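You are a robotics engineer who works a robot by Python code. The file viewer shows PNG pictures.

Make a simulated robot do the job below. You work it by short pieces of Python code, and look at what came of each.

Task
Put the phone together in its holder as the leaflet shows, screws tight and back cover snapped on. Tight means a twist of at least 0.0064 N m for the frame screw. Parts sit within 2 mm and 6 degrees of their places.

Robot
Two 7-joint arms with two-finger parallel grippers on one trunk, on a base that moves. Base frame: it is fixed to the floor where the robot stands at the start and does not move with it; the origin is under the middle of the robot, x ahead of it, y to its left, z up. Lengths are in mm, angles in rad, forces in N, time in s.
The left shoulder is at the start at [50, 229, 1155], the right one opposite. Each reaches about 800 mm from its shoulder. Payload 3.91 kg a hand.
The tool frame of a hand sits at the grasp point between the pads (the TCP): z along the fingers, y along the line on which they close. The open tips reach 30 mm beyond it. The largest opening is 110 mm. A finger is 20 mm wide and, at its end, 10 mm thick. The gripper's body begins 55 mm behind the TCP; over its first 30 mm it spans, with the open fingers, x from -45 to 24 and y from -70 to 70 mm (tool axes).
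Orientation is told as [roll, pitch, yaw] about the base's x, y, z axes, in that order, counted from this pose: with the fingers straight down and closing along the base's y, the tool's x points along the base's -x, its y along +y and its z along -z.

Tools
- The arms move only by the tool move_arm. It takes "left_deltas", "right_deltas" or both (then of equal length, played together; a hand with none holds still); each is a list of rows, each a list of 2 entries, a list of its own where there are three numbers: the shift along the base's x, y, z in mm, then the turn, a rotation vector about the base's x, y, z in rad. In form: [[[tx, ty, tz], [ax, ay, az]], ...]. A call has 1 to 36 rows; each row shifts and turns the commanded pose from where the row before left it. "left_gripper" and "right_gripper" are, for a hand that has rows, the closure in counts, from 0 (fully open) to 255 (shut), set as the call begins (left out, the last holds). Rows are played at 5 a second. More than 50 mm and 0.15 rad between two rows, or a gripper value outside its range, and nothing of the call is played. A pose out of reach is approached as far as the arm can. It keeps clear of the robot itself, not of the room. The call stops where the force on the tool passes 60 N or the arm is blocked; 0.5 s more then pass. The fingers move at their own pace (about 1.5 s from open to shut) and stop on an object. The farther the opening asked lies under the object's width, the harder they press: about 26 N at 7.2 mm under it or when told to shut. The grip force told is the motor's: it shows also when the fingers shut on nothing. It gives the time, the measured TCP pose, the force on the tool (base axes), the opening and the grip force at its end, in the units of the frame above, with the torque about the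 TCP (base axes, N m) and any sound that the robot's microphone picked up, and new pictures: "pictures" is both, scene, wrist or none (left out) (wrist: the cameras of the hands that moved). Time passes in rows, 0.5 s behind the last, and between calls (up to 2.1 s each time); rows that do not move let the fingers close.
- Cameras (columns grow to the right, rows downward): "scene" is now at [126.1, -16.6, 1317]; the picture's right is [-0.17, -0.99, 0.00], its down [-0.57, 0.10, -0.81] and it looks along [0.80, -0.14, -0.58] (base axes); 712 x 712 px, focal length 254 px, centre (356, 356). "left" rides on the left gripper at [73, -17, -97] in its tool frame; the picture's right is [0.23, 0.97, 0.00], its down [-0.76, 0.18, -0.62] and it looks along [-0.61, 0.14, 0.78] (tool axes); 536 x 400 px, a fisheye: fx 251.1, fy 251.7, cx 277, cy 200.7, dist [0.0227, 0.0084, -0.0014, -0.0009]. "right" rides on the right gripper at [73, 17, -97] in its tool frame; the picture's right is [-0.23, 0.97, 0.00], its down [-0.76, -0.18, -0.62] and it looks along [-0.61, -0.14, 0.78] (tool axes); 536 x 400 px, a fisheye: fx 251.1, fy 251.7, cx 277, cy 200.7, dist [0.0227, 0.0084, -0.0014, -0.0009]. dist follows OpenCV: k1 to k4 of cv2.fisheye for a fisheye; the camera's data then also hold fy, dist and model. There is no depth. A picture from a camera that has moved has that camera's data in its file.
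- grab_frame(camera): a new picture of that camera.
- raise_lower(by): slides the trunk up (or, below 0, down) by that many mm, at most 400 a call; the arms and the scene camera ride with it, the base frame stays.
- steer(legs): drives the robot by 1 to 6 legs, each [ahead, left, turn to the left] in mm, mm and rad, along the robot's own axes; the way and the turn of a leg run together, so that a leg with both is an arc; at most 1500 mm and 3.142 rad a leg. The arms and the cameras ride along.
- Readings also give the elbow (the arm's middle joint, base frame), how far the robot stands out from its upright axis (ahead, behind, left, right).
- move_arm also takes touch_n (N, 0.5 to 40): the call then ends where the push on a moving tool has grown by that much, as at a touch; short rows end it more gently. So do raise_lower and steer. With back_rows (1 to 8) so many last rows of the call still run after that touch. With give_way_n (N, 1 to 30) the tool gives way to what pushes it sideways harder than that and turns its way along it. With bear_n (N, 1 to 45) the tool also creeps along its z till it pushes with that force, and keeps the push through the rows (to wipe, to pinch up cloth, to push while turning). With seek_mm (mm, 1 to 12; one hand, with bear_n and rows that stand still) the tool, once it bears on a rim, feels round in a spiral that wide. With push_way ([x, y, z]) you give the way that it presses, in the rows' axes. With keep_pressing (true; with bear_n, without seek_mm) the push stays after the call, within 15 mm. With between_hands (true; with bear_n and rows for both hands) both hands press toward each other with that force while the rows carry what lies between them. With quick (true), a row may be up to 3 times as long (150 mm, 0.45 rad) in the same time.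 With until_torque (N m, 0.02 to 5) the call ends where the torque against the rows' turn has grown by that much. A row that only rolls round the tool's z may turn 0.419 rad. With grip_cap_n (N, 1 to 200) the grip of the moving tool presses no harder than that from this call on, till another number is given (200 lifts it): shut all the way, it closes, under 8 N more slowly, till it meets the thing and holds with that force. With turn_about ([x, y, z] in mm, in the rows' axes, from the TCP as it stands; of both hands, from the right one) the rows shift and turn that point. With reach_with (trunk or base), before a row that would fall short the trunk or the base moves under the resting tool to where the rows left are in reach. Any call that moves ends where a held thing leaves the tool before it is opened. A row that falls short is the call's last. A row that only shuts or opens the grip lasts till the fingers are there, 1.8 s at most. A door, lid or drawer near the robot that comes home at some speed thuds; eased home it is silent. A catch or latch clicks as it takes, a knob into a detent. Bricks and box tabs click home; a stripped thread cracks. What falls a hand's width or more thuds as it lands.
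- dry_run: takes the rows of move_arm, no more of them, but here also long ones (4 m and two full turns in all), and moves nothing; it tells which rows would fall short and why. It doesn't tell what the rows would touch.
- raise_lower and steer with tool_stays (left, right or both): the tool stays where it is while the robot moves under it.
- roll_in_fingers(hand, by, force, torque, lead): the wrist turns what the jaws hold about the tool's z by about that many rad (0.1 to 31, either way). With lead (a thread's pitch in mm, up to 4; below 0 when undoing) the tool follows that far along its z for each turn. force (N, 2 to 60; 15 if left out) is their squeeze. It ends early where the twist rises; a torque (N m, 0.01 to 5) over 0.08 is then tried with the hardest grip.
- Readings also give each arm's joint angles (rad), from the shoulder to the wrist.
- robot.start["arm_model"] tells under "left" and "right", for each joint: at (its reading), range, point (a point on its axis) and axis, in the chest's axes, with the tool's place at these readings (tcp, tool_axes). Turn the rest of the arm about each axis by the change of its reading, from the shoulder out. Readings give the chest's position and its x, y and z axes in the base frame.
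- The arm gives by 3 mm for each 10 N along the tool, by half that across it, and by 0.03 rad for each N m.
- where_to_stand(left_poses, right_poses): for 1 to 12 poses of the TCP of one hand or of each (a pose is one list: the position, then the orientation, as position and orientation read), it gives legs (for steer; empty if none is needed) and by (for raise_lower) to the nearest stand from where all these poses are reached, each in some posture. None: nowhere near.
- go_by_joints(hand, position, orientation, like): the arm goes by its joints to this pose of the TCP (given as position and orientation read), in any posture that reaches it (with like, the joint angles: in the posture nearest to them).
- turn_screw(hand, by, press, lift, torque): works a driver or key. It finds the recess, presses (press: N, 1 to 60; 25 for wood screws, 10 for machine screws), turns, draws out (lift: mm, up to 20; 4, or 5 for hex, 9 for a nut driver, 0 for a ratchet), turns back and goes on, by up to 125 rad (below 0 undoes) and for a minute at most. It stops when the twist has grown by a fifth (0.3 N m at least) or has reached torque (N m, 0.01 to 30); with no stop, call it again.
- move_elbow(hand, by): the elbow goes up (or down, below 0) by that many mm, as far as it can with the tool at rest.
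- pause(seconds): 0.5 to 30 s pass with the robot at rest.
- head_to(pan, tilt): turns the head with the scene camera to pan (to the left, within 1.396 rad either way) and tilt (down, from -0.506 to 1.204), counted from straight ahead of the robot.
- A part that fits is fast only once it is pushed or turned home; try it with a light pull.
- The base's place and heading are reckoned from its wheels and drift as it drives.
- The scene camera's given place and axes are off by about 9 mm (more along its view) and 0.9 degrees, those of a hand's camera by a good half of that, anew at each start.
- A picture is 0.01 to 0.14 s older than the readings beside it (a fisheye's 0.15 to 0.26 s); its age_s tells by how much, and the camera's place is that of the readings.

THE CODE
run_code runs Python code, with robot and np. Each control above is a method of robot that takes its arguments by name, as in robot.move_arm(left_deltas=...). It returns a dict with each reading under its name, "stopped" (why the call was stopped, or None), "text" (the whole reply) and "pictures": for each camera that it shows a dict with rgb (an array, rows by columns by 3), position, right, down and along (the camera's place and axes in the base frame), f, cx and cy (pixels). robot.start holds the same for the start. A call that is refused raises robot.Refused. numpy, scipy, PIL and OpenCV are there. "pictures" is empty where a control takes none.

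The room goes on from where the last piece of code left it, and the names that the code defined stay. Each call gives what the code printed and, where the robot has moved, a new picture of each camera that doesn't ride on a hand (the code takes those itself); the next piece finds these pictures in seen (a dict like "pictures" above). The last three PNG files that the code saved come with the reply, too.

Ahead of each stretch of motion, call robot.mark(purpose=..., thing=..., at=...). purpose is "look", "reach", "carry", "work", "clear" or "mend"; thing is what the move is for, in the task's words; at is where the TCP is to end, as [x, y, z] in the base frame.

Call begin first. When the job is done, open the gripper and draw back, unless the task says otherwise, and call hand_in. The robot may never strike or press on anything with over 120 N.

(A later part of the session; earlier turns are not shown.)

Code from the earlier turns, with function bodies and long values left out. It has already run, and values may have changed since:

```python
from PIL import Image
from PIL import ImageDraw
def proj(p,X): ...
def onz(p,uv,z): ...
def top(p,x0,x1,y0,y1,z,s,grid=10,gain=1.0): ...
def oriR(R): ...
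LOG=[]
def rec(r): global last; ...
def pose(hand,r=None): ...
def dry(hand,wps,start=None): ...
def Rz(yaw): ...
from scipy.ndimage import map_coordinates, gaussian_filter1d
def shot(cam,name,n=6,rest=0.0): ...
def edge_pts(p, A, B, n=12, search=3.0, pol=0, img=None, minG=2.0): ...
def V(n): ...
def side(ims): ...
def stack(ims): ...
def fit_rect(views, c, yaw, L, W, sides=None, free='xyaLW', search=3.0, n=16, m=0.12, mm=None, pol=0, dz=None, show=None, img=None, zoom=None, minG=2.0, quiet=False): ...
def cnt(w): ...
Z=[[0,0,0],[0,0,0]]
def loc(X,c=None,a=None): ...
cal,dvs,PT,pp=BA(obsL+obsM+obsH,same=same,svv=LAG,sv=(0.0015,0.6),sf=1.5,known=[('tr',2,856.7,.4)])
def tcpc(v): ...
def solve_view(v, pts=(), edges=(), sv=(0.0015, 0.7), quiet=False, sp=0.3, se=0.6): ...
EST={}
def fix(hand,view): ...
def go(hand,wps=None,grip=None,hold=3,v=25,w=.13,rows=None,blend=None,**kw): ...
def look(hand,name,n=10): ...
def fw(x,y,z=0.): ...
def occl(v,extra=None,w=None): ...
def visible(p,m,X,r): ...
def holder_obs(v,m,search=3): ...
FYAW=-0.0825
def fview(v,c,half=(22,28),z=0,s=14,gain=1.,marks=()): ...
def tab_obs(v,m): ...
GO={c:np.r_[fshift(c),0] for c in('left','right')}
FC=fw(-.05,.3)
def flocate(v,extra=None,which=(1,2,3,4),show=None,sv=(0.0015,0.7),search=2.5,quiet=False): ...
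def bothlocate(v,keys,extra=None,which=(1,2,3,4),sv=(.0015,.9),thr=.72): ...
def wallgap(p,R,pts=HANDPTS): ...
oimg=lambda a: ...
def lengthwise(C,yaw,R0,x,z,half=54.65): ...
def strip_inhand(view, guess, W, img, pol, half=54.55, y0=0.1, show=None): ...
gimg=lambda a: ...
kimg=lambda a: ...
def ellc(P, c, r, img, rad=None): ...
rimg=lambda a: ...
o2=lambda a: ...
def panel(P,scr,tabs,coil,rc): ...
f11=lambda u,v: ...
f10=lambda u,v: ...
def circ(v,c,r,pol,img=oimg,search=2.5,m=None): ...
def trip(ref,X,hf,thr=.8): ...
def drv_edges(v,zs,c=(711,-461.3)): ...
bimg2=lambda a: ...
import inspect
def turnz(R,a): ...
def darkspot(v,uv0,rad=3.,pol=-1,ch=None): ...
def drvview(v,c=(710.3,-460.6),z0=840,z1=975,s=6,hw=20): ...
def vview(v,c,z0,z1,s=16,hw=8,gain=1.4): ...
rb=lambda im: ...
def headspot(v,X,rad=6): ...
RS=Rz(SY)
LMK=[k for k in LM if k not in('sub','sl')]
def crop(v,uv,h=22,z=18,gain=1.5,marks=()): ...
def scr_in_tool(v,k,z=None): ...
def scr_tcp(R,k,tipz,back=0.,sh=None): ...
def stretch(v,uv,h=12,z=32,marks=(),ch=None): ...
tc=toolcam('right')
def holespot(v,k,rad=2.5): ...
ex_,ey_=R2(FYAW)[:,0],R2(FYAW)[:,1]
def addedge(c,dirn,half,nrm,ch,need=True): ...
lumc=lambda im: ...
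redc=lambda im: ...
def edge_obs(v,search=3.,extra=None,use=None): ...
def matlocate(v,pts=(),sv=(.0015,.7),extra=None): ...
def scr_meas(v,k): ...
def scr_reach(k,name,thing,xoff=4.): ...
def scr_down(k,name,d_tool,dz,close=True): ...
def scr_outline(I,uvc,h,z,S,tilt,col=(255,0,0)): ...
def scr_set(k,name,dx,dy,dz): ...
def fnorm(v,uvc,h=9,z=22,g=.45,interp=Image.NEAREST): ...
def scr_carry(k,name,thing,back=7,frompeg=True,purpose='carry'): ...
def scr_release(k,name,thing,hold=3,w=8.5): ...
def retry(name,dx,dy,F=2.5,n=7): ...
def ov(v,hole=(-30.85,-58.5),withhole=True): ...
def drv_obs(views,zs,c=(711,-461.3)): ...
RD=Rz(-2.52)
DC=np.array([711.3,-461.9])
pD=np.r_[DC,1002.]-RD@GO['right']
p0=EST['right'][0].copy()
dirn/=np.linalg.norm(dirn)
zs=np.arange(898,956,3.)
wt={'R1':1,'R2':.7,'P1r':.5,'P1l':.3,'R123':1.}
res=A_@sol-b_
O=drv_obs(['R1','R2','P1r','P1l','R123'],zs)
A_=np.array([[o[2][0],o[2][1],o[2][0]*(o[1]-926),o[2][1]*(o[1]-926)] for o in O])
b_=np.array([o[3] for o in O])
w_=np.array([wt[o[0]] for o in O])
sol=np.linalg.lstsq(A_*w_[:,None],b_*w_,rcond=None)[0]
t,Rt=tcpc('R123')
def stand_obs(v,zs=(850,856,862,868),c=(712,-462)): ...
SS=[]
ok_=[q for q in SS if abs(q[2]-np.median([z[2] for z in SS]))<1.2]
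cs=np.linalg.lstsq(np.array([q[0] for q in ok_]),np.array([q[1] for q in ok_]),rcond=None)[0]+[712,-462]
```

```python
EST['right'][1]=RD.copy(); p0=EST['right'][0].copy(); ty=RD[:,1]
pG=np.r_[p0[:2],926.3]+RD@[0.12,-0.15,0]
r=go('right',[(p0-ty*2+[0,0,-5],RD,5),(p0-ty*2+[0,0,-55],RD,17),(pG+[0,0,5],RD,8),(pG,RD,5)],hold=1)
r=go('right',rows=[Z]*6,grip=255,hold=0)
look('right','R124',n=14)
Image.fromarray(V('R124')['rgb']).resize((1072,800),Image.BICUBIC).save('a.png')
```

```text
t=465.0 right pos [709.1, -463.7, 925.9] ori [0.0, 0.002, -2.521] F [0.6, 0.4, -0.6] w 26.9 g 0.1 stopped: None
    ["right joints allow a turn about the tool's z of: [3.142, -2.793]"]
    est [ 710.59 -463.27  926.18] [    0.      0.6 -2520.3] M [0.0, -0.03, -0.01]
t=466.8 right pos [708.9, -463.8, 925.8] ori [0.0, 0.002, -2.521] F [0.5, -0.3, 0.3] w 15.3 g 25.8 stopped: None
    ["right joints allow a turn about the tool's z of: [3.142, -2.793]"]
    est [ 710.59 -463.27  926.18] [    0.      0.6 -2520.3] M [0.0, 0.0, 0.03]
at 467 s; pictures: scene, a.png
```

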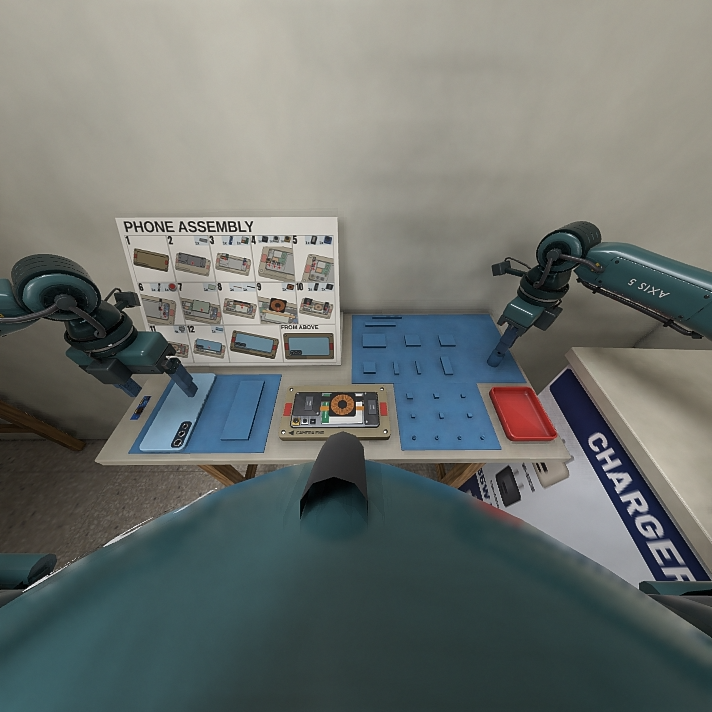

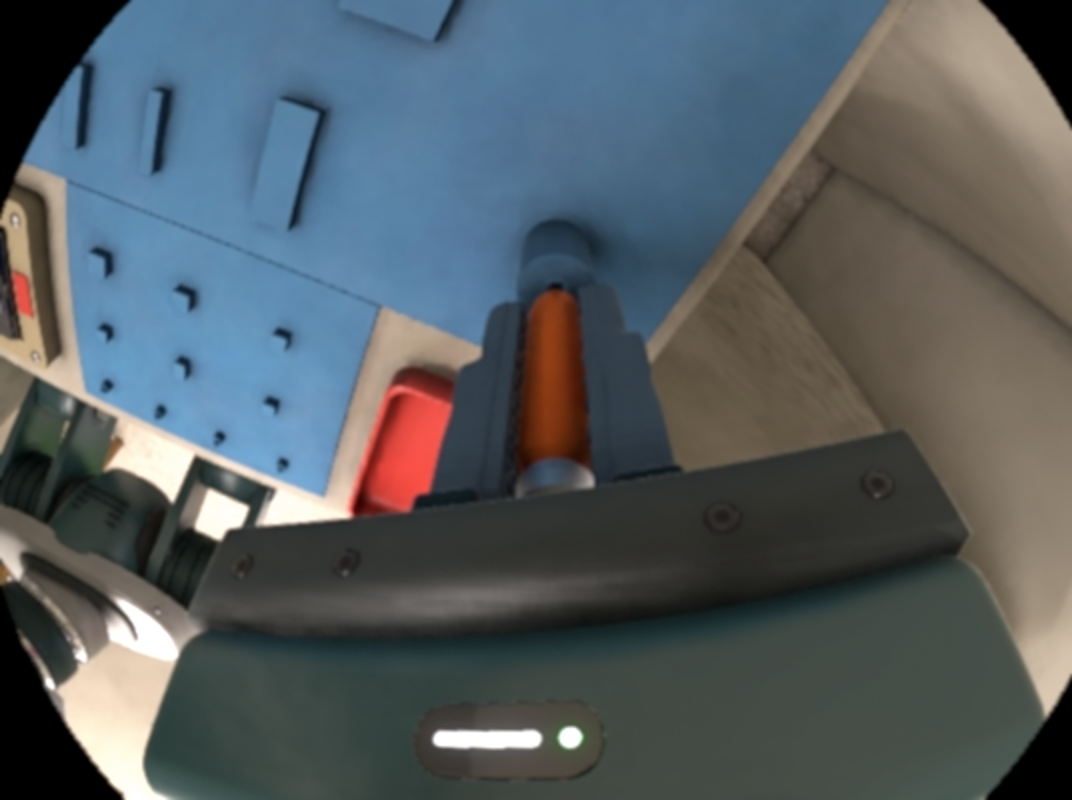

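```python
bothlocate('R124',[k for k in LMK if not k.startswith('lab')],which=())
pStand=EST['right'][0].copy(); print('stand in tool',RD.T@(np.r_[cs,879]-pStand))
EST['right'][1]=RD.copy(); p0=EST['right'][0].copy()
DT=np.array([0.9,-0.1,83.])
def drv_tcp(k,h,R=None):
    R=RS if R is None else R
    return fw(SP[k][0],SP[k][1],h)-R@DT
SP={1:(30.8,-58.2),2:(-31.0,-58.3),3:(-12.95,33.05),4:(30.55,76.6)}
p=drv_tcp(1,6.3+7)
robot.mark(purpose='carry',thing='screwdriver',at=list(map(float,p)))
dirn=p-p0; dirn[2]=0; dirn/=np.linalg.norm(dirn)
go('right',[(p0+[0,0,6],None,3),(p0+[0,0,42],None,12),(p0+dirn*16+[0,0,50],None,16),(p-dirn*30+[0,0,10],RS,32),(p-dirn*5+[0,0,3],RS,13),(p,RS,5)],hold=4)
look('right','R125',n=20); flocate('R125',which=()); fix('right','R125')
Image.fromarray(V('R125')['rgb']).resize((1072,800),Image.BICUBIC).save('a.png')
ut=proj(tc,DT); crop('R125',ut+[0,6],h=24,z=18,marks=[proj(tc,[.9,-.1,z_]) for z_ in (60,70,75,80,83)]).save('b.png')
```

```text
['n2', 'n3', 'H2', 'H2', 'H3', 'Tr1', 'Tr2', 'Tr3', 'Tr4']
R124 dv [ 0.23 -0.24  0.01] [ 0.49 -0.34 -0.63] pt res [0.26 0.36 0.04 0.22 0.22 0.96 0.21 0.95 0.27] edge rms 0.00 tcp [ 711.4  -463.44  926.44]
stand in tool [ 0.94 -0.5  47.44]
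t=471.7 right pos [640.8, -160.0, 953.7] ori [0.005, -0.001, -1.656] F [-0.4, 0.0, -0.2] w 15.3 g 25.9 stopped: None
    ["right joints allow a turn about the tool's z of: [3.142, -2.793]"]
    est [ 642.17 -159.94  954.64] [    1.5     -0.3  -1654.11] M [0.0, 0.0, -0.02]
['H3', 'tx2']
R125 dv [ 0.16 -0.41  0.08] [-0.28 -0.15 -0.23] pt res [0.16 0.1 ] edge rms 0.00 tcp [ 641.94 -159.57  954.72]
at 472 s; pictures: scene, a.png, b.png
```

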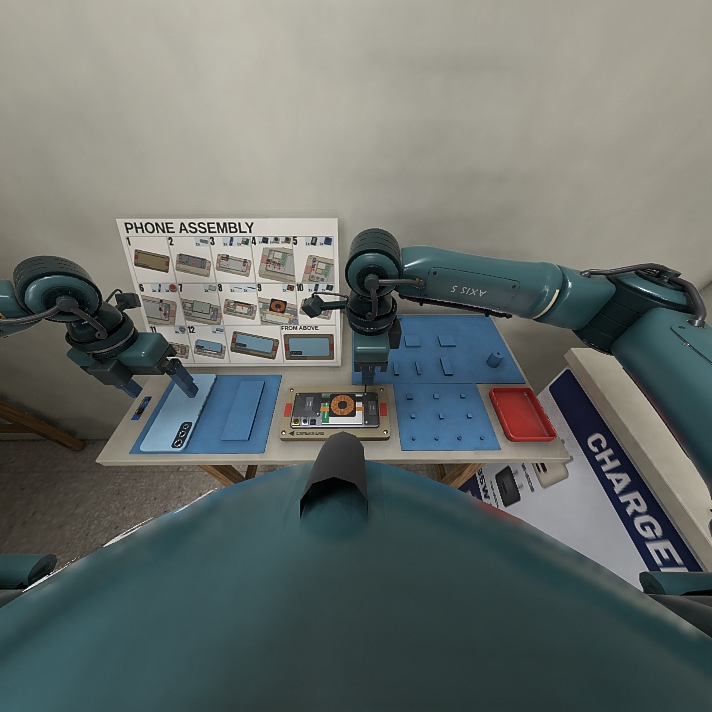

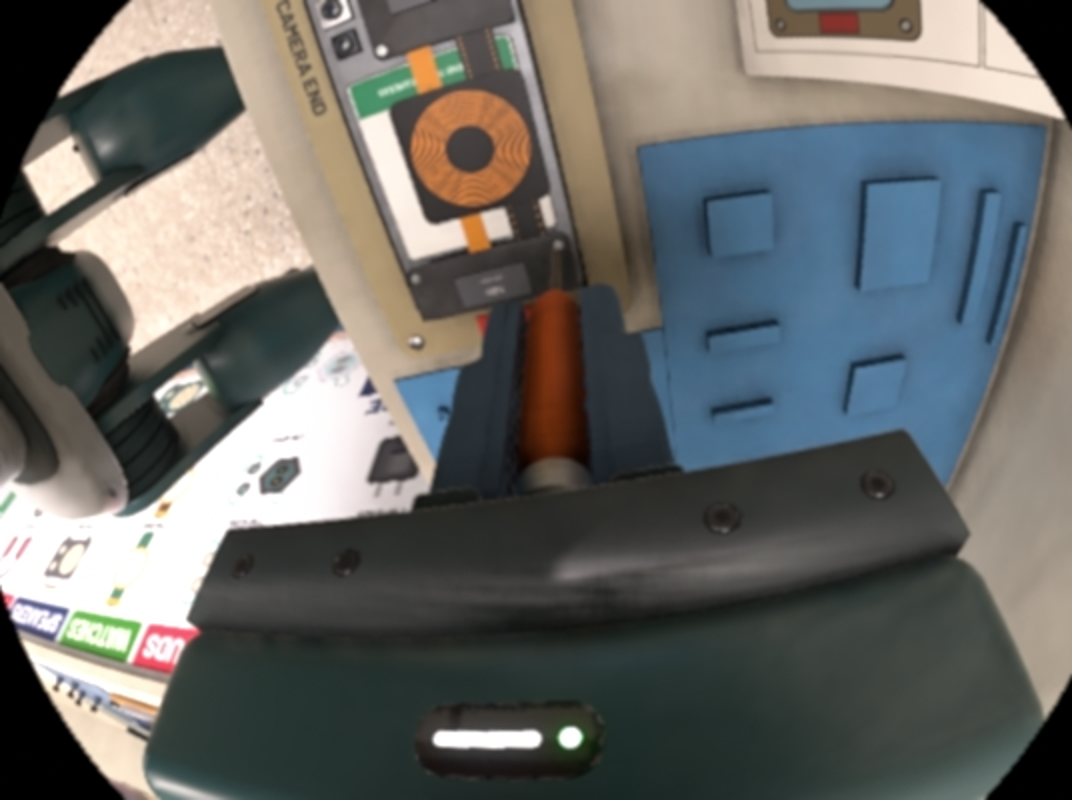

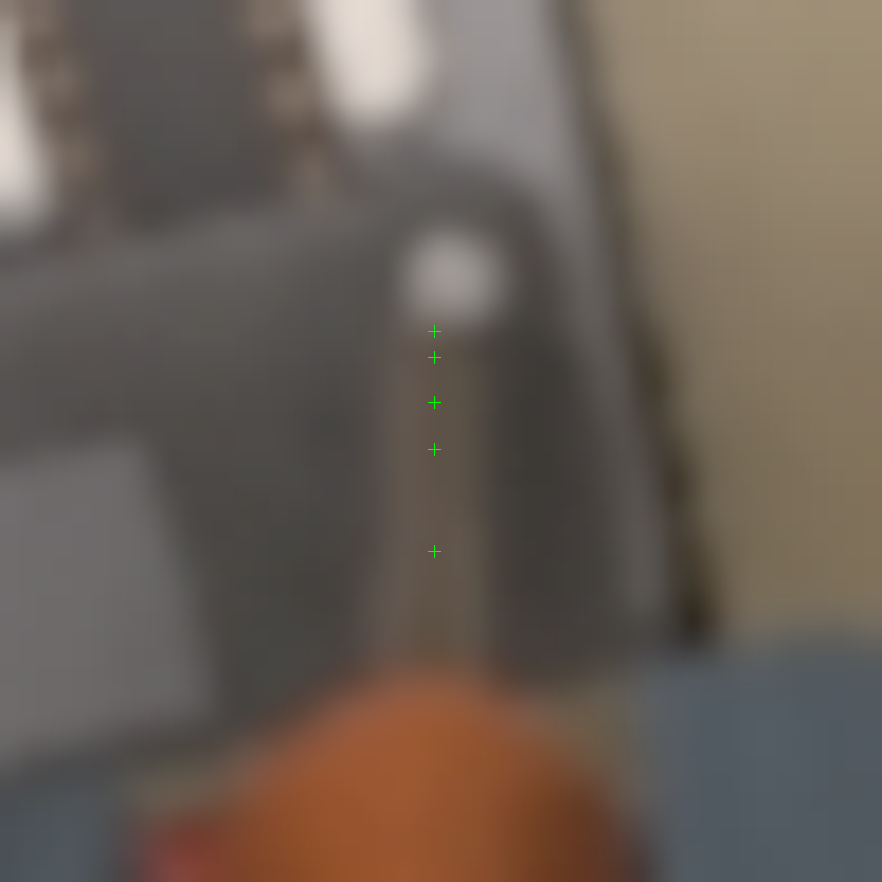

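```python
shot('scene','S126',n=30); p=V('S126'); t,Rt=tcpc('R125')
q=[proj(p,t+Rt@[.9,-.1,z_]) for z_ in (30,45,83)]+[proj(p,fw(*SP[1],6.3))]
crop('S126',q[2]-[0,8],h=22,z=18,gain=1.6,marks=q).save('a.png')
uh=headspot('R125',fw(*SP[1],6.3),rad=3); X=onz(V('R125'),uh,FC[2]+6.3); print(loc(X,FC,FYAW),Rt.T@(X-t))
```

```text
[ 30.74 -58.22   6.3 ] [ 0.62  0.57 89.67]
at 472 s; pictures: a.png
```

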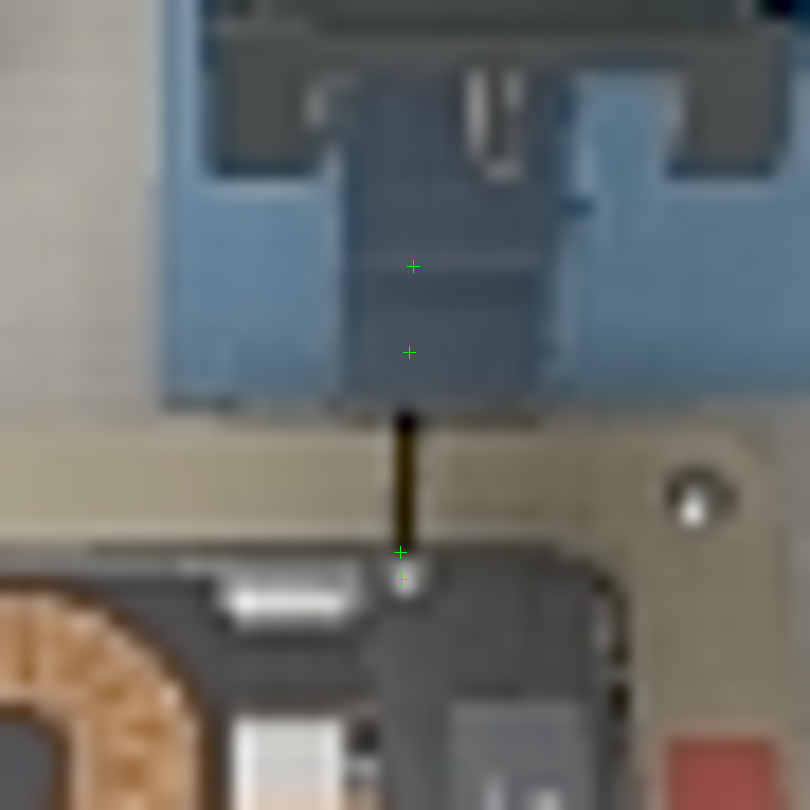

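```python
robot.mark(purpose='work',thing='frame screw',at=list(map(float,drv_tcp(1,5.))))
r=rec(robot.turn_screw(hand='right',by=45,press=10,lift=4,torque=0.012))
print(r['text']); print({k:v for k,v in r.items() if k not in('text','pictures') and not k.startswith(('left','chest'))})
```

```text
time_s: 534.6
left_position: [650.2, 205.2, 935.4]
left_orientation: [-0.004, 0.002, 3.05]
left_force: [0.1, 1.4, -0.4]
left_mean force: [-0.03, -0.03, 0.03]
left_moment: [-0.01, -0.03, 0.01]
left_gripper_width: 91.5
left_grip_force: 0.0
left_joint angles: [1.499, 1.375, -1.604, 2.124, -1.641, 1.492, 0.757]
left_elbow: [435.9, 414.1, 1149.6]
right_position: [643.3, -161.6, 946.9]
right_orientation: [0.0, -0.018, -1.801]
right_force: [0.4, 0.2, 0.2]
right_mean force: [-0.19, -0.19, 3.6]
right_moment: [0.04, 0.0, -0.02]
right_gripper_width: 15.3
right_grip_force: 26.0
right_joint angles: [1.408, 0.353, -1.459, 1.848, -1.702, 1.684, 0.042]
right_elbow: [569.6, -444.7, 1110.3]
trunk travel left (down, up): [-377.0, 126.0]
robot x, y, heading: [259.1, -97.7, -0.092]
stands out: [462.0, 295.0, 592.0, 372.0]
chest position: [258.3, -99.0, 1156.2]
chest axes: [[0.9953, -0.0964, 0.0], [0.0964, 0.9953, 0.0], [0.0, 0.0, 1.0]]
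head pan, tilt: [0.0, 0.85]
turned: 0.0
stopped: the bit has found no recess
{'stopped': 'the bit has found no recess', 'time_s': 534.6, 'right_position': [643.3, -161.6, 946.9], 'right_orientation': [0.0, -0.018, -1.801], 'right_force': [0.4, 0.2, 0.2], 'right_mean force': [-0.19, -0.19, 3.6], 'right_moment': [0.04, 0.0, -0.02], 'right_gripper_width': 15.3, 'right_grip_force': 26.0, 'right_joint angles': [1.408, 0.353, -1.459, 1.848, -1.702, 1.684, 0.042], 'right_elbow': [569.6, -444.7, 1110.3], 'trunk travel left (down, up)': [-377.0, 126.0], 'robot x, y, heading': [259.1, -97.7, -0.092], 'stands out': [462.0, 295.0, 592.0, 372.0], 'head pan, tilt': [0.0, 0.85], 'turned': 0.0}
at 535 s; pictures: scene
```

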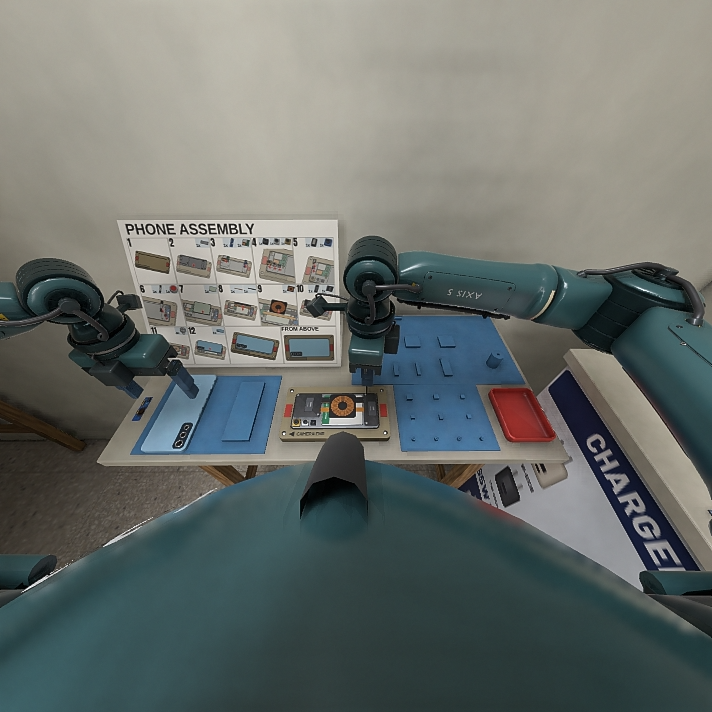

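```python
EST['right']=list(pose('right'))
look('right','R127',n=24); flocate('R127',which=(),sv=(.003,1.)); fix('right','R127')
t,Rt=tcpc('R127'); print('tip',loc(t+Rt@DT,FC,FYAW),oriR(Rt))
Image.fromarray(V('R127')['rgb']).resize((1072,800),Image.BICUBIC).save('a.png')
side([crop(v,ut+[0,6],h=20,z=20,gain=1.8,marks=[proj(tc,[.9,-.1,z_]) for z_ in (60,83)]+[proj(V(v),fw(*SP[1],6.3))]) for v in ('R125','R127')]).save('b.png')
shot('scene','S128',n=30); p=V('S128')
q=[proj(p,t+Rt@[.9,-.1,z_]) for z_ in (83,)]+[proj(p,fw(*SP[1],6.3))]
crop('S128',q[0]-[0,8],h=22,z=18,gain=1.6,marks=q).save('c.png')
```

```text
['H3']
R127 dv [ 1.56 -2.07  0.24] [-1.02 -0.78 -0.27] pt res [0.22] edge rms 0.00 tcp [ 642.57 -160.21  946.48]
tip [ 30.48 -59.83   4.73] [-0.   -0.02 -1.8 ]
at 535 s; pictures: a.png, b.png, c.png
```

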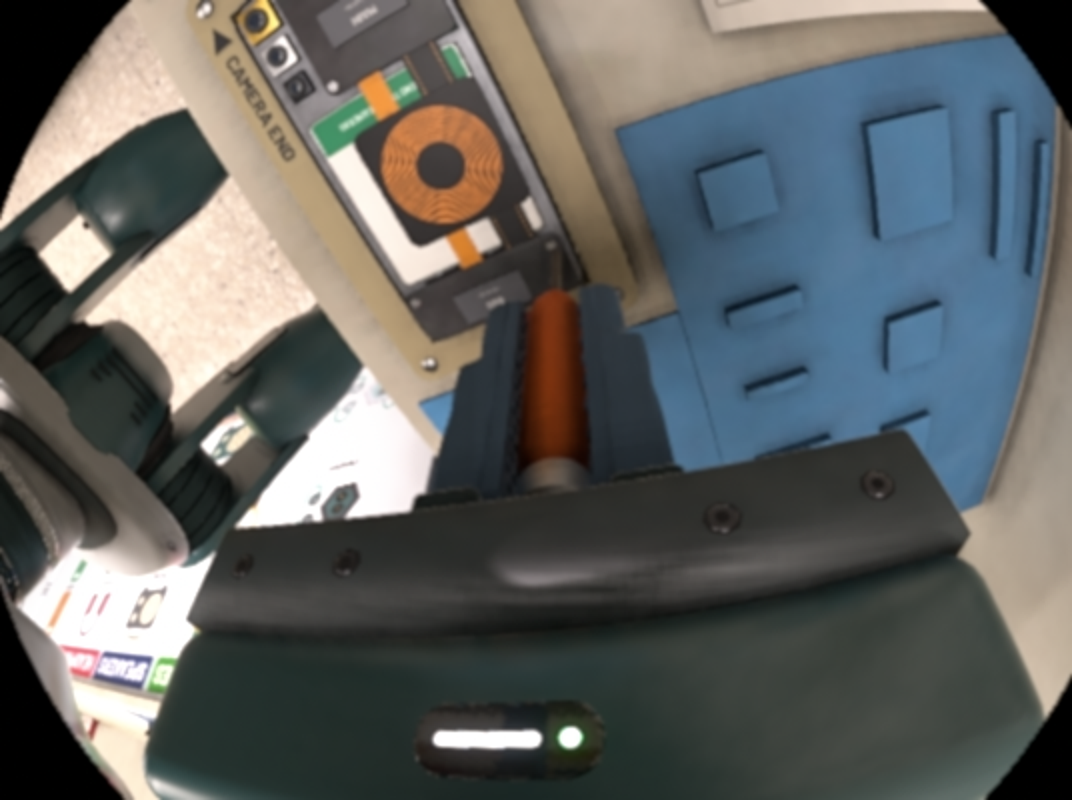

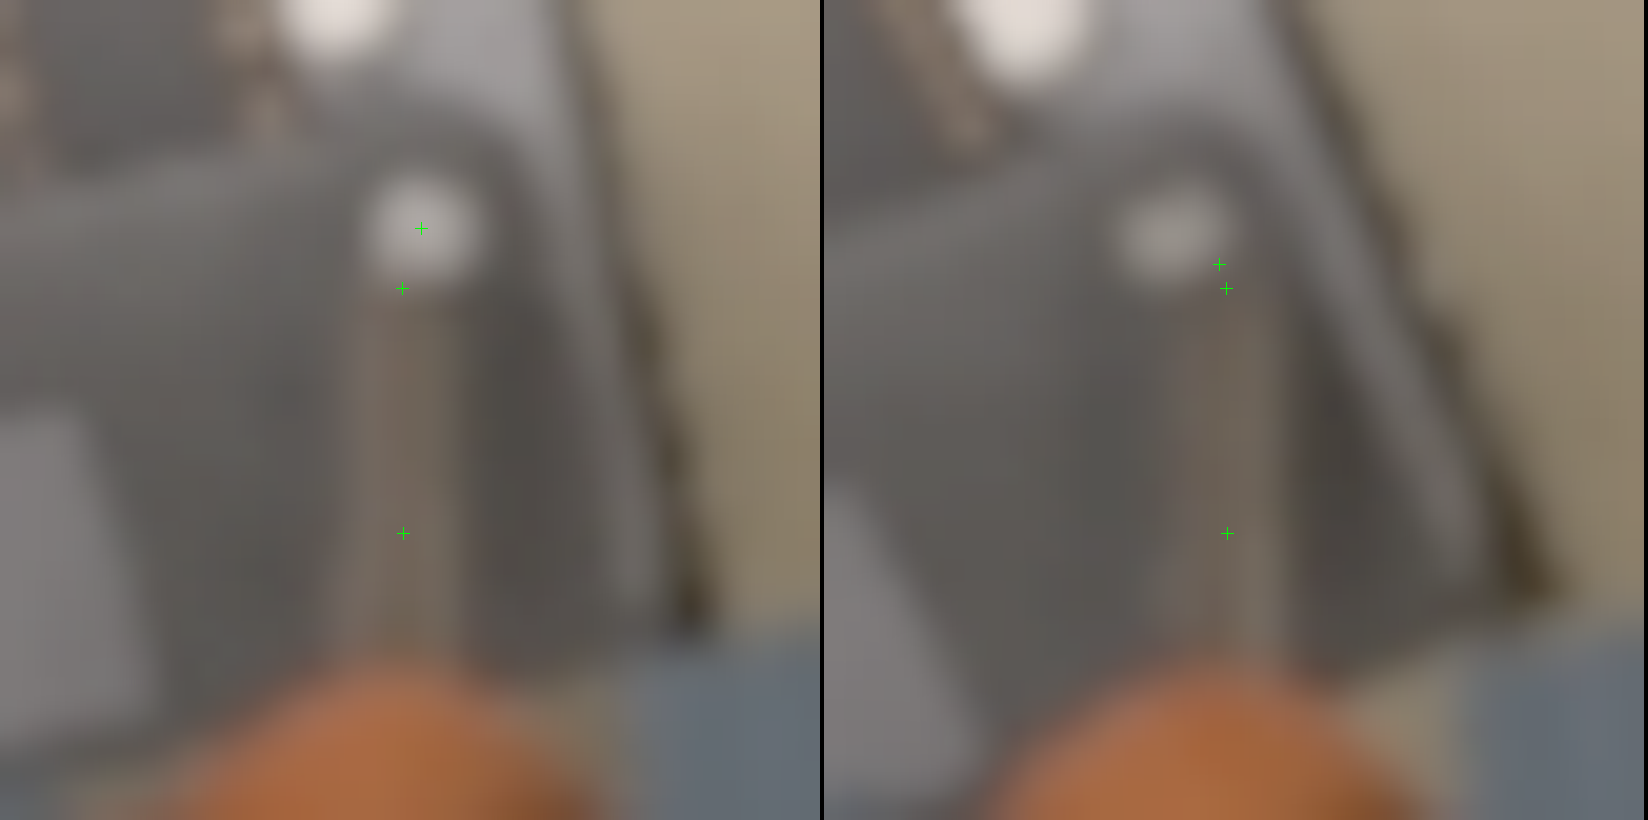

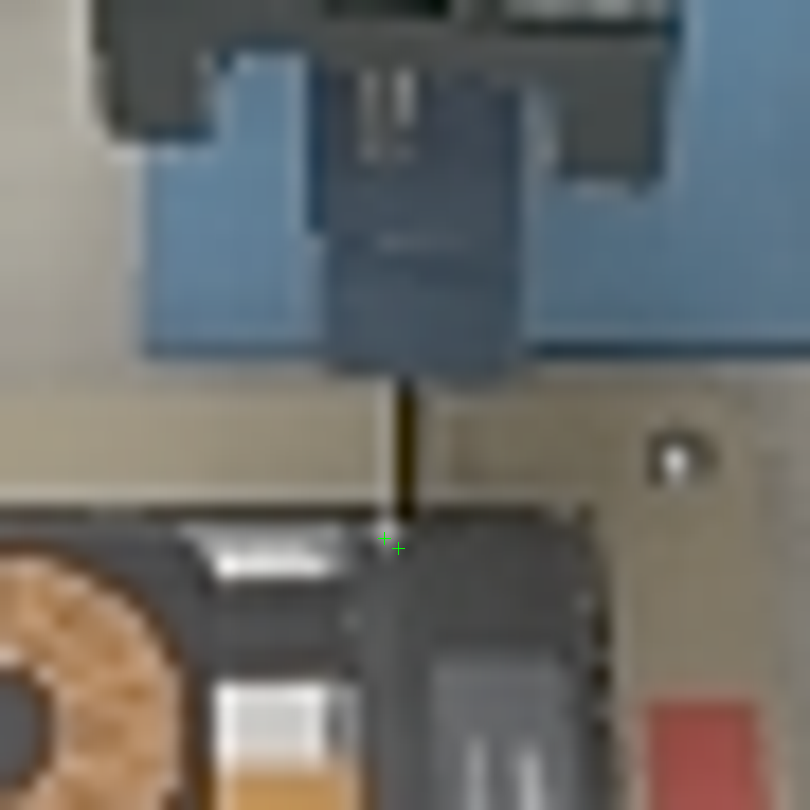

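```python
g=[robot.grab_frame(camera='right') for i in range(3)]
print(g[0].keys()); print(g[0]['text']); print([x.get('right_moment') for x in g],[x.get('time_s') for x in g])
print(robot.start.keys())
M=np.array([l_['right_moment'] for l_ in LOG[-150:] if 'right_moment' in l_]); print(M.mean(0),M.std(0)); M=np.array([l_['left_moment'] for l_ in LOG[-150:] if 'left_moment' in l_]); print(M.mean(0),M.std(0))
```

```text
dict_keys(['stopped', 'text', 'taken', 'pictures'])
taken
[None, None, None] [None, None, None]
dict_keys(['stopped', 'text', 'time_s', 'left_position', 'left_orientation', 'left_force', 'left_moment', 'left_gripper_width', 'left_grip_force', 'left_joint angles', 'left_elbow', 'right_position', 'right_orientation', 'right_force', 'right_moment', 'right_gripper_width', 'right_grip_force', 'right_joint angles', 'right_elbow', 'trunk travel left (down, up)', 'robot x, y, heading', 'stands out', 'chest position', 'chest axes', 'head pan, tilt', 'pictures', 'arm_model'])
[-0.  0.  0.] [0.02 0.02 0.02]
[ 0. -0.  0.] [0.02 0.02 0.02]
at 535 s; pictures: none, as the robot has not moved
```

```python
look('right','R127b',n=80)
mk2=[proj(tc,[.9,-.1,z_]) for z_ in (75,80,83)]
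def sview(v,uvc,h=10,z=26,ch=None,marks=(),pr=(1,90)):
    im=V(v)['rgb'].astype(float); u0,v0=np.round(uvc).astype(int); c=im[v0-h:v0+h+1,u0-h:u0+h+1]
    if ch is not None: c=np.repeat(ch(c)[...,None],3,2)
    lo_,hi_=np.percentile(c,pr); c=np.clip((c-lo_)/(hi_-lo_)*255,0,255).astype(np.uint8)
    I=Image.fromarray(c).resize(((2*h+1)*z,)*2,Image.BICUBIC); d=ImageDraw.Draw(I)
    for q in marks:
        a=(q[0]-u0+h+.5)*z; b=(q[1]-v0+h+.5)*z; d.line([(a-6,b),(a+6,b)],fill=(0,255,0)); d.line([(a,b-6),(a,b+6)],fill=(0,255,0))
    return I
rbn=lambda c:(c[...,0]-c[...,2])/(c.sum(2)+20)
stack([side([sview(v,ut+[0,2],marks=mk2,z=22),sview(v,ut+[0,2],ch=rbn,marks=mk2,pr=(2,99),z=22)]) for v in('R125','R127b')]).save('a.png')
shot('left','C1',n=10); Image.fromarray(V('C1')['rgb']).resize((1072,800),Image.BICUBIC).save('b.png')
```

```text
at 535 s; pictures: a.png, b.png
```

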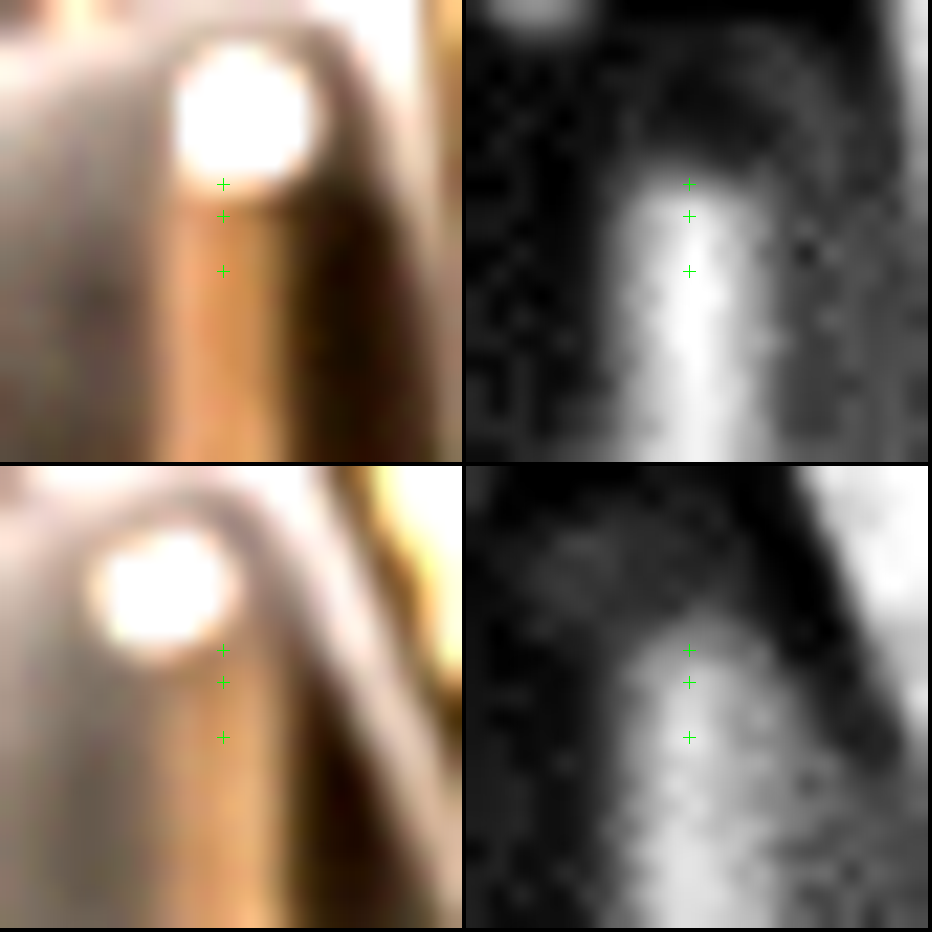

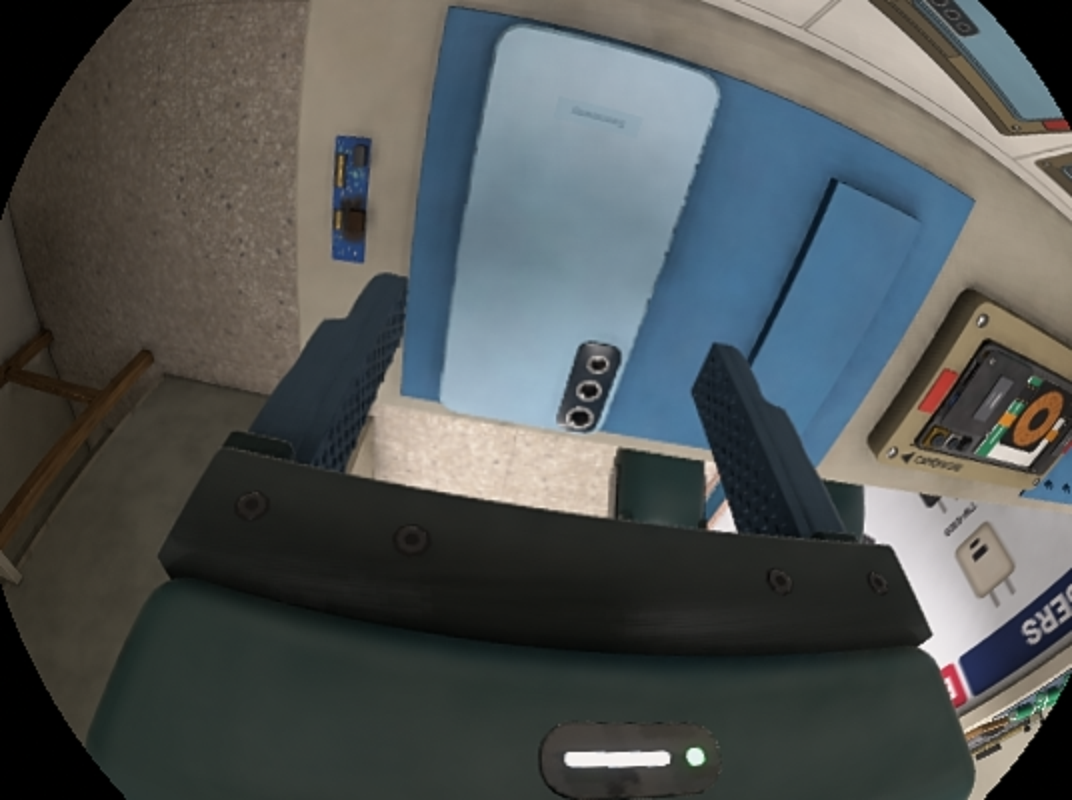

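```python
for v in ['R99','R103','R106','R108','R90','R89']:
    try:
        xx=fit_rect([v],fw(9.2,51.8,5.85),FYAW,30.2,14.2,free='xy',search=2,quiet=True); print(v,'MAIN',loc(xx[:3],FC,FYAW))
    except Exception as e: print(v,e)
for v in ['R85','R86','R89','R90','R111','R113','R116','R122','R125']:
    try:
        c_,r_,n_=circ(v,fw(6.8,-13.2,3.8),19.3,-1,img=oimg,m=occl(v)); c2,r2,n2=circ(v,fw(6.8,-13.2,3.8),7.8,1,img=oimg,m=occl(v)); print(v,loc(c_,FC,FYAW),r_,n_,loc(c2,FC,FYAW),r2,n2)
    except Exception as e: print(v,e)
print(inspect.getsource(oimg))
fview('R125',(0,0),half=(60,100),z=4,s=7).save('a.png')
```

```text
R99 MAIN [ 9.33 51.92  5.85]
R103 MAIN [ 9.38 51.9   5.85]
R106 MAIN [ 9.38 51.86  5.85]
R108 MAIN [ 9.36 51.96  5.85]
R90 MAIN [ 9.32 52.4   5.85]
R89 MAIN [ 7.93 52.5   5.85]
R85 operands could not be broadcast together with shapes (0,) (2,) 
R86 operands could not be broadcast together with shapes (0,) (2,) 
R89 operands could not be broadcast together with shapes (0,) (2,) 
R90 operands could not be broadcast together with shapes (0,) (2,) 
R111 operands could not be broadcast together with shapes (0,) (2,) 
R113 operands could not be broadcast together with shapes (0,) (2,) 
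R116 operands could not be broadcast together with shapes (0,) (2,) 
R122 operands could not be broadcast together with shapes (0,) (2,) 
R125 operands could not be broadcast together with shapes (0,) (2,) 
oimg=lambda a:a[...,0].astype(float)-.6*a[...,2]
at 535 s; pictures: a.png
```

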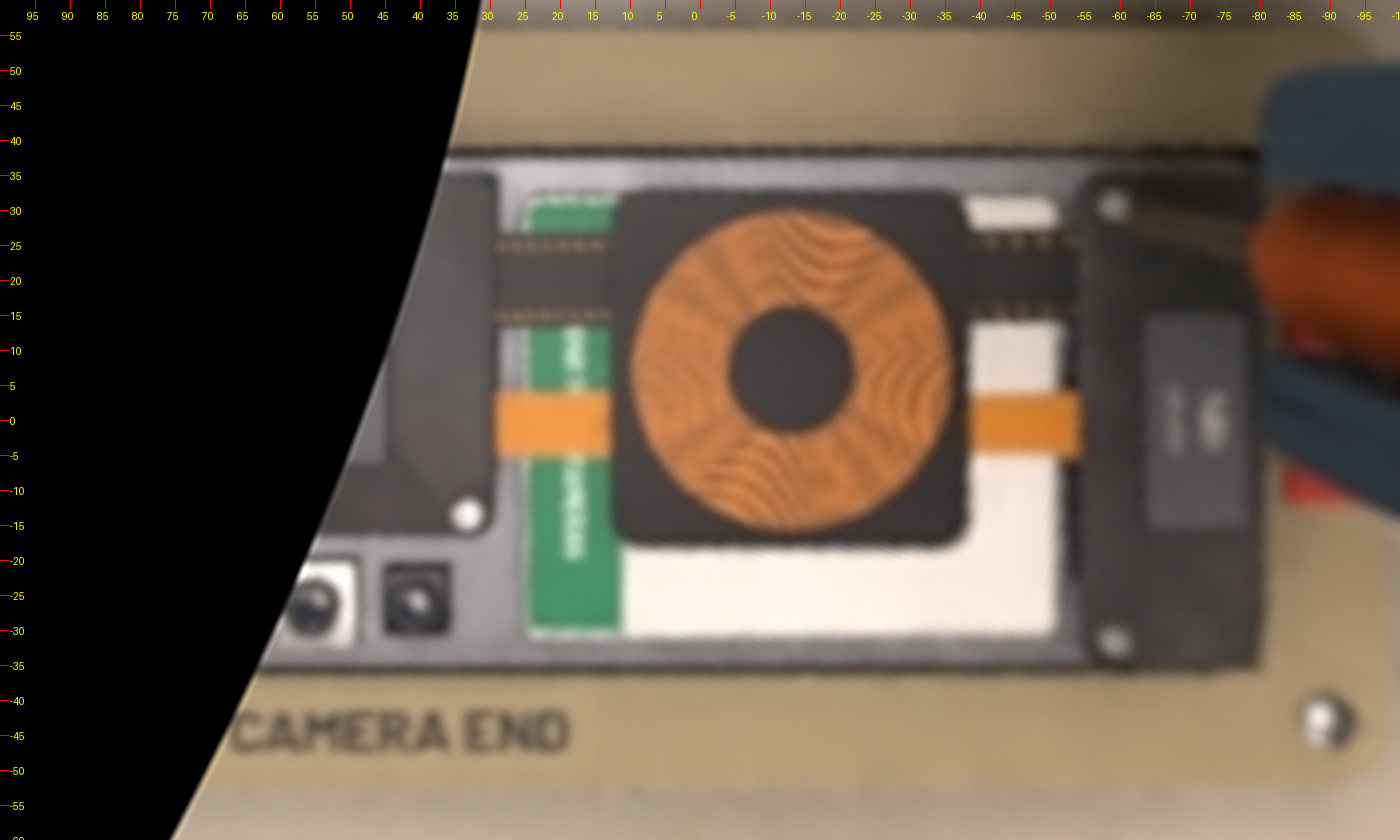

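```python
res_=[]
for v in ['R85','R86','R89','R90','R111','R113','R116','R122']:
    try:
        c_,r_,n_=circ(v,fw(7.1,-13.2,3.8),22.8,-1,img=oimg,m=occl(v)); c2,r2,n2=circ(v,fw(7.1,-13.2,3.8),9.1,1,img=oimg,m=occl(v)); print(v,loc(c_,FC,FYAW),r_,n_,loc(c2,FC,FYAW),r2,n2); res_.append(np.r_[loc(c_,FC,FYAW)[:2],r_,r2])
    except Exception as e: print(v,e)
COIL=np.median(res_,0); print(COIL)
DRVBOX=np.array([[x_,y_,z_] for x_ in(-8,9.5) for y_ in(-8.5,8.5) for z_ in(-30,36)]+[[x_,y_,z_] for x_ in(-2.2,4) for y_ in(-3,3) for z_ in(84,)])
def phone_edges(v,m,search=2.):
    p=V(v); out=[]; oi=oimg(p['rgb']); li=lumc(p['rgb'])
    def add(X,u,img,pol,minG=2.):
        tg=np.array([-u[1],u[0],0])*.05
        if not visible(p,m,X,1.8): return
        e=edge_pts(p,X-tg,X+tg,n=1,search=search,img=img,pol=pol,minG=minG)
        if e: out.append((X-tg,e[0][1],e[0][2]))
    for r_,pol,st in((COIL[2],-1,.25),(COIL[3],1,.5)):
        for a_ in np.arange(0,6.28,st):
            u=np.array([np.cos(a_),np.sin(a_),0]); add(fw(COIL[0],COIL[1],3.8)+r_*u,u,oi,pol,5)
    for c_ in((0.05,-70.0),(9.36,51.9)):
        for sx in(-1,1):
            for t_ in(-4,0,4): add(fw(c_[0]+sx*15.1,c_[1]+t_,5.8),ex_*sx,li,-1,1.2)
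            for t_ in(-10,-3,3,10): add(fw(c_[0]+t_,c_[1]+sx*7.1,5.8),ey_*sx,li,-1,1.2)
    return out
def plocate(v,extra=DRVBOX,sv=(.003,1.),quiet=False):
    m=occl(v,extra)
    for it,s__ in enumerate((4.,2.)):
        o=holder_obs(v,m,s__+.5)+tab_obs(v,m); pts=[(PT[k],uv,.45) for _,k,uv in o]
        E=phone_edges(v,m,s__)+[(X,u,n_) for i,X,u,n_ in edge_obs(v,search=s__,extra=extra,use=True)]
        solve_view(v,pts,E,sv=sv,quiet=quiet or it==0,se=.8)
    fix('right',v); t,Rt=tcpc(v)
    if not quiet: print('   ',[k for _,k,_ in o],len(E),'tip',loc(t+Rt@DT,FC,FYAW),'ori',oriR(Rt)*1000)
for v in ['R125','R127']:
    plocate(v)
    for k in (1,2,3):
        uh=headspot(v,fw(*SP[k],6.3),rad=3); print('    screw',k,loc(onz(V(v),uh,FC[2]+6.3),FC,FYAW))
```

```text
R85 operands could not be broadcast together with shapes (0,) (2,) 
R86 operands could not be broadcast together with shapes (0,) (2,) 
R89 operands could not be broadcast together with shapes (0,) (2,) 
R90 operands could not be broadcast together with shapes (0,) (2,) 
R111 operands could not be broadcast together with shapes (0,) (2,) 
R113 operands could not be broadcast together with shapes (0,) (2,) 
R116 operands could not be broadcast together with shapes (0,) (2,) 
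R122 operands could not be broadcast together with shapes (0,) (2,) 
numpy/_core/fromnumeric.py:3860: RuntimeWarning: Mean of empty slice.
  return _methods._mean(a, axis=axis, dtype=dtype,
numpy/_core/_methods.py:144: RuntimeWarning: invalid value encountered in scalar divide
  ret = ret.dtype.type(ret / rcount)
nan
Traceback (most recent call last):
  File "code269", line 33, in <module>
    plocate(v)
    ~~~~~~~^^^
  File "code269", line 28, in plocate
    E=phone_edges(v,m,s__)+[(X,u,n_) for i,X,u,n_ in edge_obs(v,search=s__,extra=extra,use=True)]
      ~~~~~~~~~~~^^^^^^^^^
  File "code269", line 16, in phone_edges
    for r_,pol,st in((COIL[2],-1,.25),(COIL[3],1,.5)):
                      ~~~~^^^
IndexError: invalid index to scalar variable.
at 535 s; pictures: none, as the robot has not moved
```

```python
res_=[]
for v in ['R85','R86','R89','R90','R111','R113','R116','R122']:
    try:
        c_,r_,n_=circ(v,fw(7.1,-13.2,3.8),22.8,1,img=oimg,m=occl(v)); c2,r2,n2=circ(v,fw(7.1,-13.2,3.8),9.1,-1,img=oimg,m=occl(v)); print(v,loc(c_,FC,FYAW),r_,n_,loc(c2,FC,FYAW),r2,n2); res_.append(np.r_[loc(c_,FC,FYAW)[:2],r_,r2])
    except Exception as e: print(v,e)
COIL=np.median(res_,0); print(COIL)
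def phone_edges(v,m,search=2.):
    p=V(v); out=[]; oi=oimg(p['rgb']); li=lumc(p['rgb'])
    def add(X,u,img,pol,minG=2.):
        tg=np.array([-u[1],u[0],0])*.05
        if not visible(p,m,X,1.8): return
        e=edge_pts(p,X-tg,X+tg,n=1,search=search,img=img,pol=pol,minG=minG)
        if e: out.append((X-tg,e[0][1],e[0][2]))
    for r_,pol,st in((COIL[2],1,.25),(COIL[3],-1,.5)):
        for a_ in np.arange(0,6.28,st):
            u=np.array([np.cos(a_),np.sin(a_),0]); add(fw(COIL[0],COIL[1],3.8)+r_*u,u,oi,pol,5)
    for c_ in((0.05,-70.0),(9.36,51.9)):
        for sx in(-1,1):
            for t_ in(-4,0,4): add(fw(c_[0]+sx*15.1,c_[1]+t_,5.8),ex_*sx,li,1,1.2)
            for t_ in(-10,-3,3,10): add(fw(c_[0]+t_,c_[1]+sx*7.1,5.8),ey_*sx,li,1,1.2)
    return out
for v in ['R125','R127']:
    plocate(v)
    for k in (1,2,3):
        uh=headspot(v,fw(*SP[k],6.3),rad=3); print('    screw',k,loc(onz(V(v),uh,FC[2]+6.3),FC,FYAW))
```

```text
R85 [  6.72 -12.7    3.8 ] 22.74 53 [  6.71 -12.74   3.8 ] 9.12 53
R86 [  6.76 -12.67   3.8 ] 22.76 53 [  6.75 -12.74   3.8 ] 9.15 53
R89 [  6.74 -13.03   3.8 ] 22.74 53 [  6.78 -13.01   3.8 ] 9.11 53
R90 [  6.74 -13.01   3.8 ] 22.76 53 [  6.79 -12.96   3.8 ] 9.13 53
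R111 [  7.02 -13.17   3.8 ] 22.69 53 [  7.05 -13.15   3.8 ] 9.2 53
R113 [  6.94 -13.1    3.8 ] 22.67 53 [  6.97 -13.07   3.8 ] 9.18 53
R116 [  7.25 -13.41   3.8 ] 22.58 53 [  7.21 -13.38   3.8 ] 9.2 53
R122 [  7.23 -13.04   3.8 ] 22.71 53 [  7.21 -13.     3.8 ] 9.23 53
[  6.85 -13.04  22.73   9.16]
R125 dv [ 0.   -0.73  0.61] [-0.5  -0.16 -0.11] pt res [0.09 0.26] edge rms 0.13 tcp [ 641.67 -159.57  954.63]
    ['H3', 'tx2'] 52 tip [ 29.79 -57.98  12.88] ori [    1.32    -0.25 -1655.04]
    screw 1 [ 30.48 -58.23   6.3 ]
    screw 2 [-30.94 -58.32   6.3 ]
    screw 3 [-12.9   32.93   6.3 ]
R127 dv [ -0.3  -12.09  30.02] [ 1.34  0.24 -1.38] pt res [0.43 0.68 0.53 0.19] edge rms 0.20 tcp [ 643.52 -160.95  948.14]
    ['H3', 'tr', 'tx1', 'tx2'] 57 tip [ 32.29 -60.96   6.39] ori [    9.55   -20.26 -1832.02]
    screw 1 [ 31.31 -58.22   6.3 ]
    screw 2 [-36.32 -58.89   6.3 ]
    screw 3 [-13.11  32.89   6.3 ]
at 535 s; pictures: none, as the robot has not moved
```

```python
look('right','R127c',n=16); plocate('R127c',sv=(.004,1.))
SP={1:(30.65,-58.2),2:(-31.0,-58.3),3:(-12.95,33.0),4:(30.55,76.6)}
DT=np.array([0.9,-0.05,83.])
def tipnow(v=None):
    t,Rt=EST['right'] if v is None else tcpc(v); return loc(t+Rt@DT,FC,FYAW)
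def head_rel(v,k,zt=6.3):
    uh=headspot(v,fw(*SP[k],zt),rad=2.5); return loc(onz(V(v),uh,FC[2]+zt),FC,FYAW)
p0,Rn=EST['right']; p=drv_tcp(1,6.3+3)
robot.mark(purpose='mend',thing='frame screw',at=list(map(float,drv_tcp(1,5.7))))
go('right',[(p0+[0,0,3.2],Rn,1.7),(p,RS,1.5)],w=.07,hold=4)
look('right','R129',n=20); plocate('R129'); print(head_rel('R129',1))
side([crop(v,ut+[0,2],h=12,z=24,gain=1.8,marks=[proj(tc,DT),proj(V(v),fw(*SP[1],6.3))]) for v in ('R125','R129')]).save('a.png')
```

```text
R127c dv [-0.22 -3.74  0.58] [0.69 0.05 0.13] pt res [0.29 0.36 0.29 0.08] edge rms 0.19 tcp [ 643.66 -161.18  948.09]
    ['H3', 'tr', 'tx1', 'tx2'] 57 tip [ 32.24 -61.12   6.34] ori [    7.06   -19.87 -1834.8 ]
t=536.5 right pos [642.7, -161.0, 949.7] ori [-0.006, -0.003, -1.62] F [0.2, -0.2, -0.1] w 15.3 g 26.2 stopped: None
    ["right joints allow a turn about the tool's z of: [3.142, -2.793]"]
    est [ 642.56 -159.89  951.05] [    0.     -0.  -1653.3] M [-0.03, 0.02, -0.01]
R129 dv [ -0.44   6.72 -27.66] [ 0.06 -0.02  1.19] pt res [0.85 0.48] edge rms 0.19 tcp [ 643.12 -160.86  950.13]
    ['H3', 'tx2'] 51 tip [ 30.28 -58.94   8.39] ori [  -11.75     2.46 -1627.49]
[ 30.85 -58.06   6.3 ]
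at 537 s; pictures: scene, a.png
```

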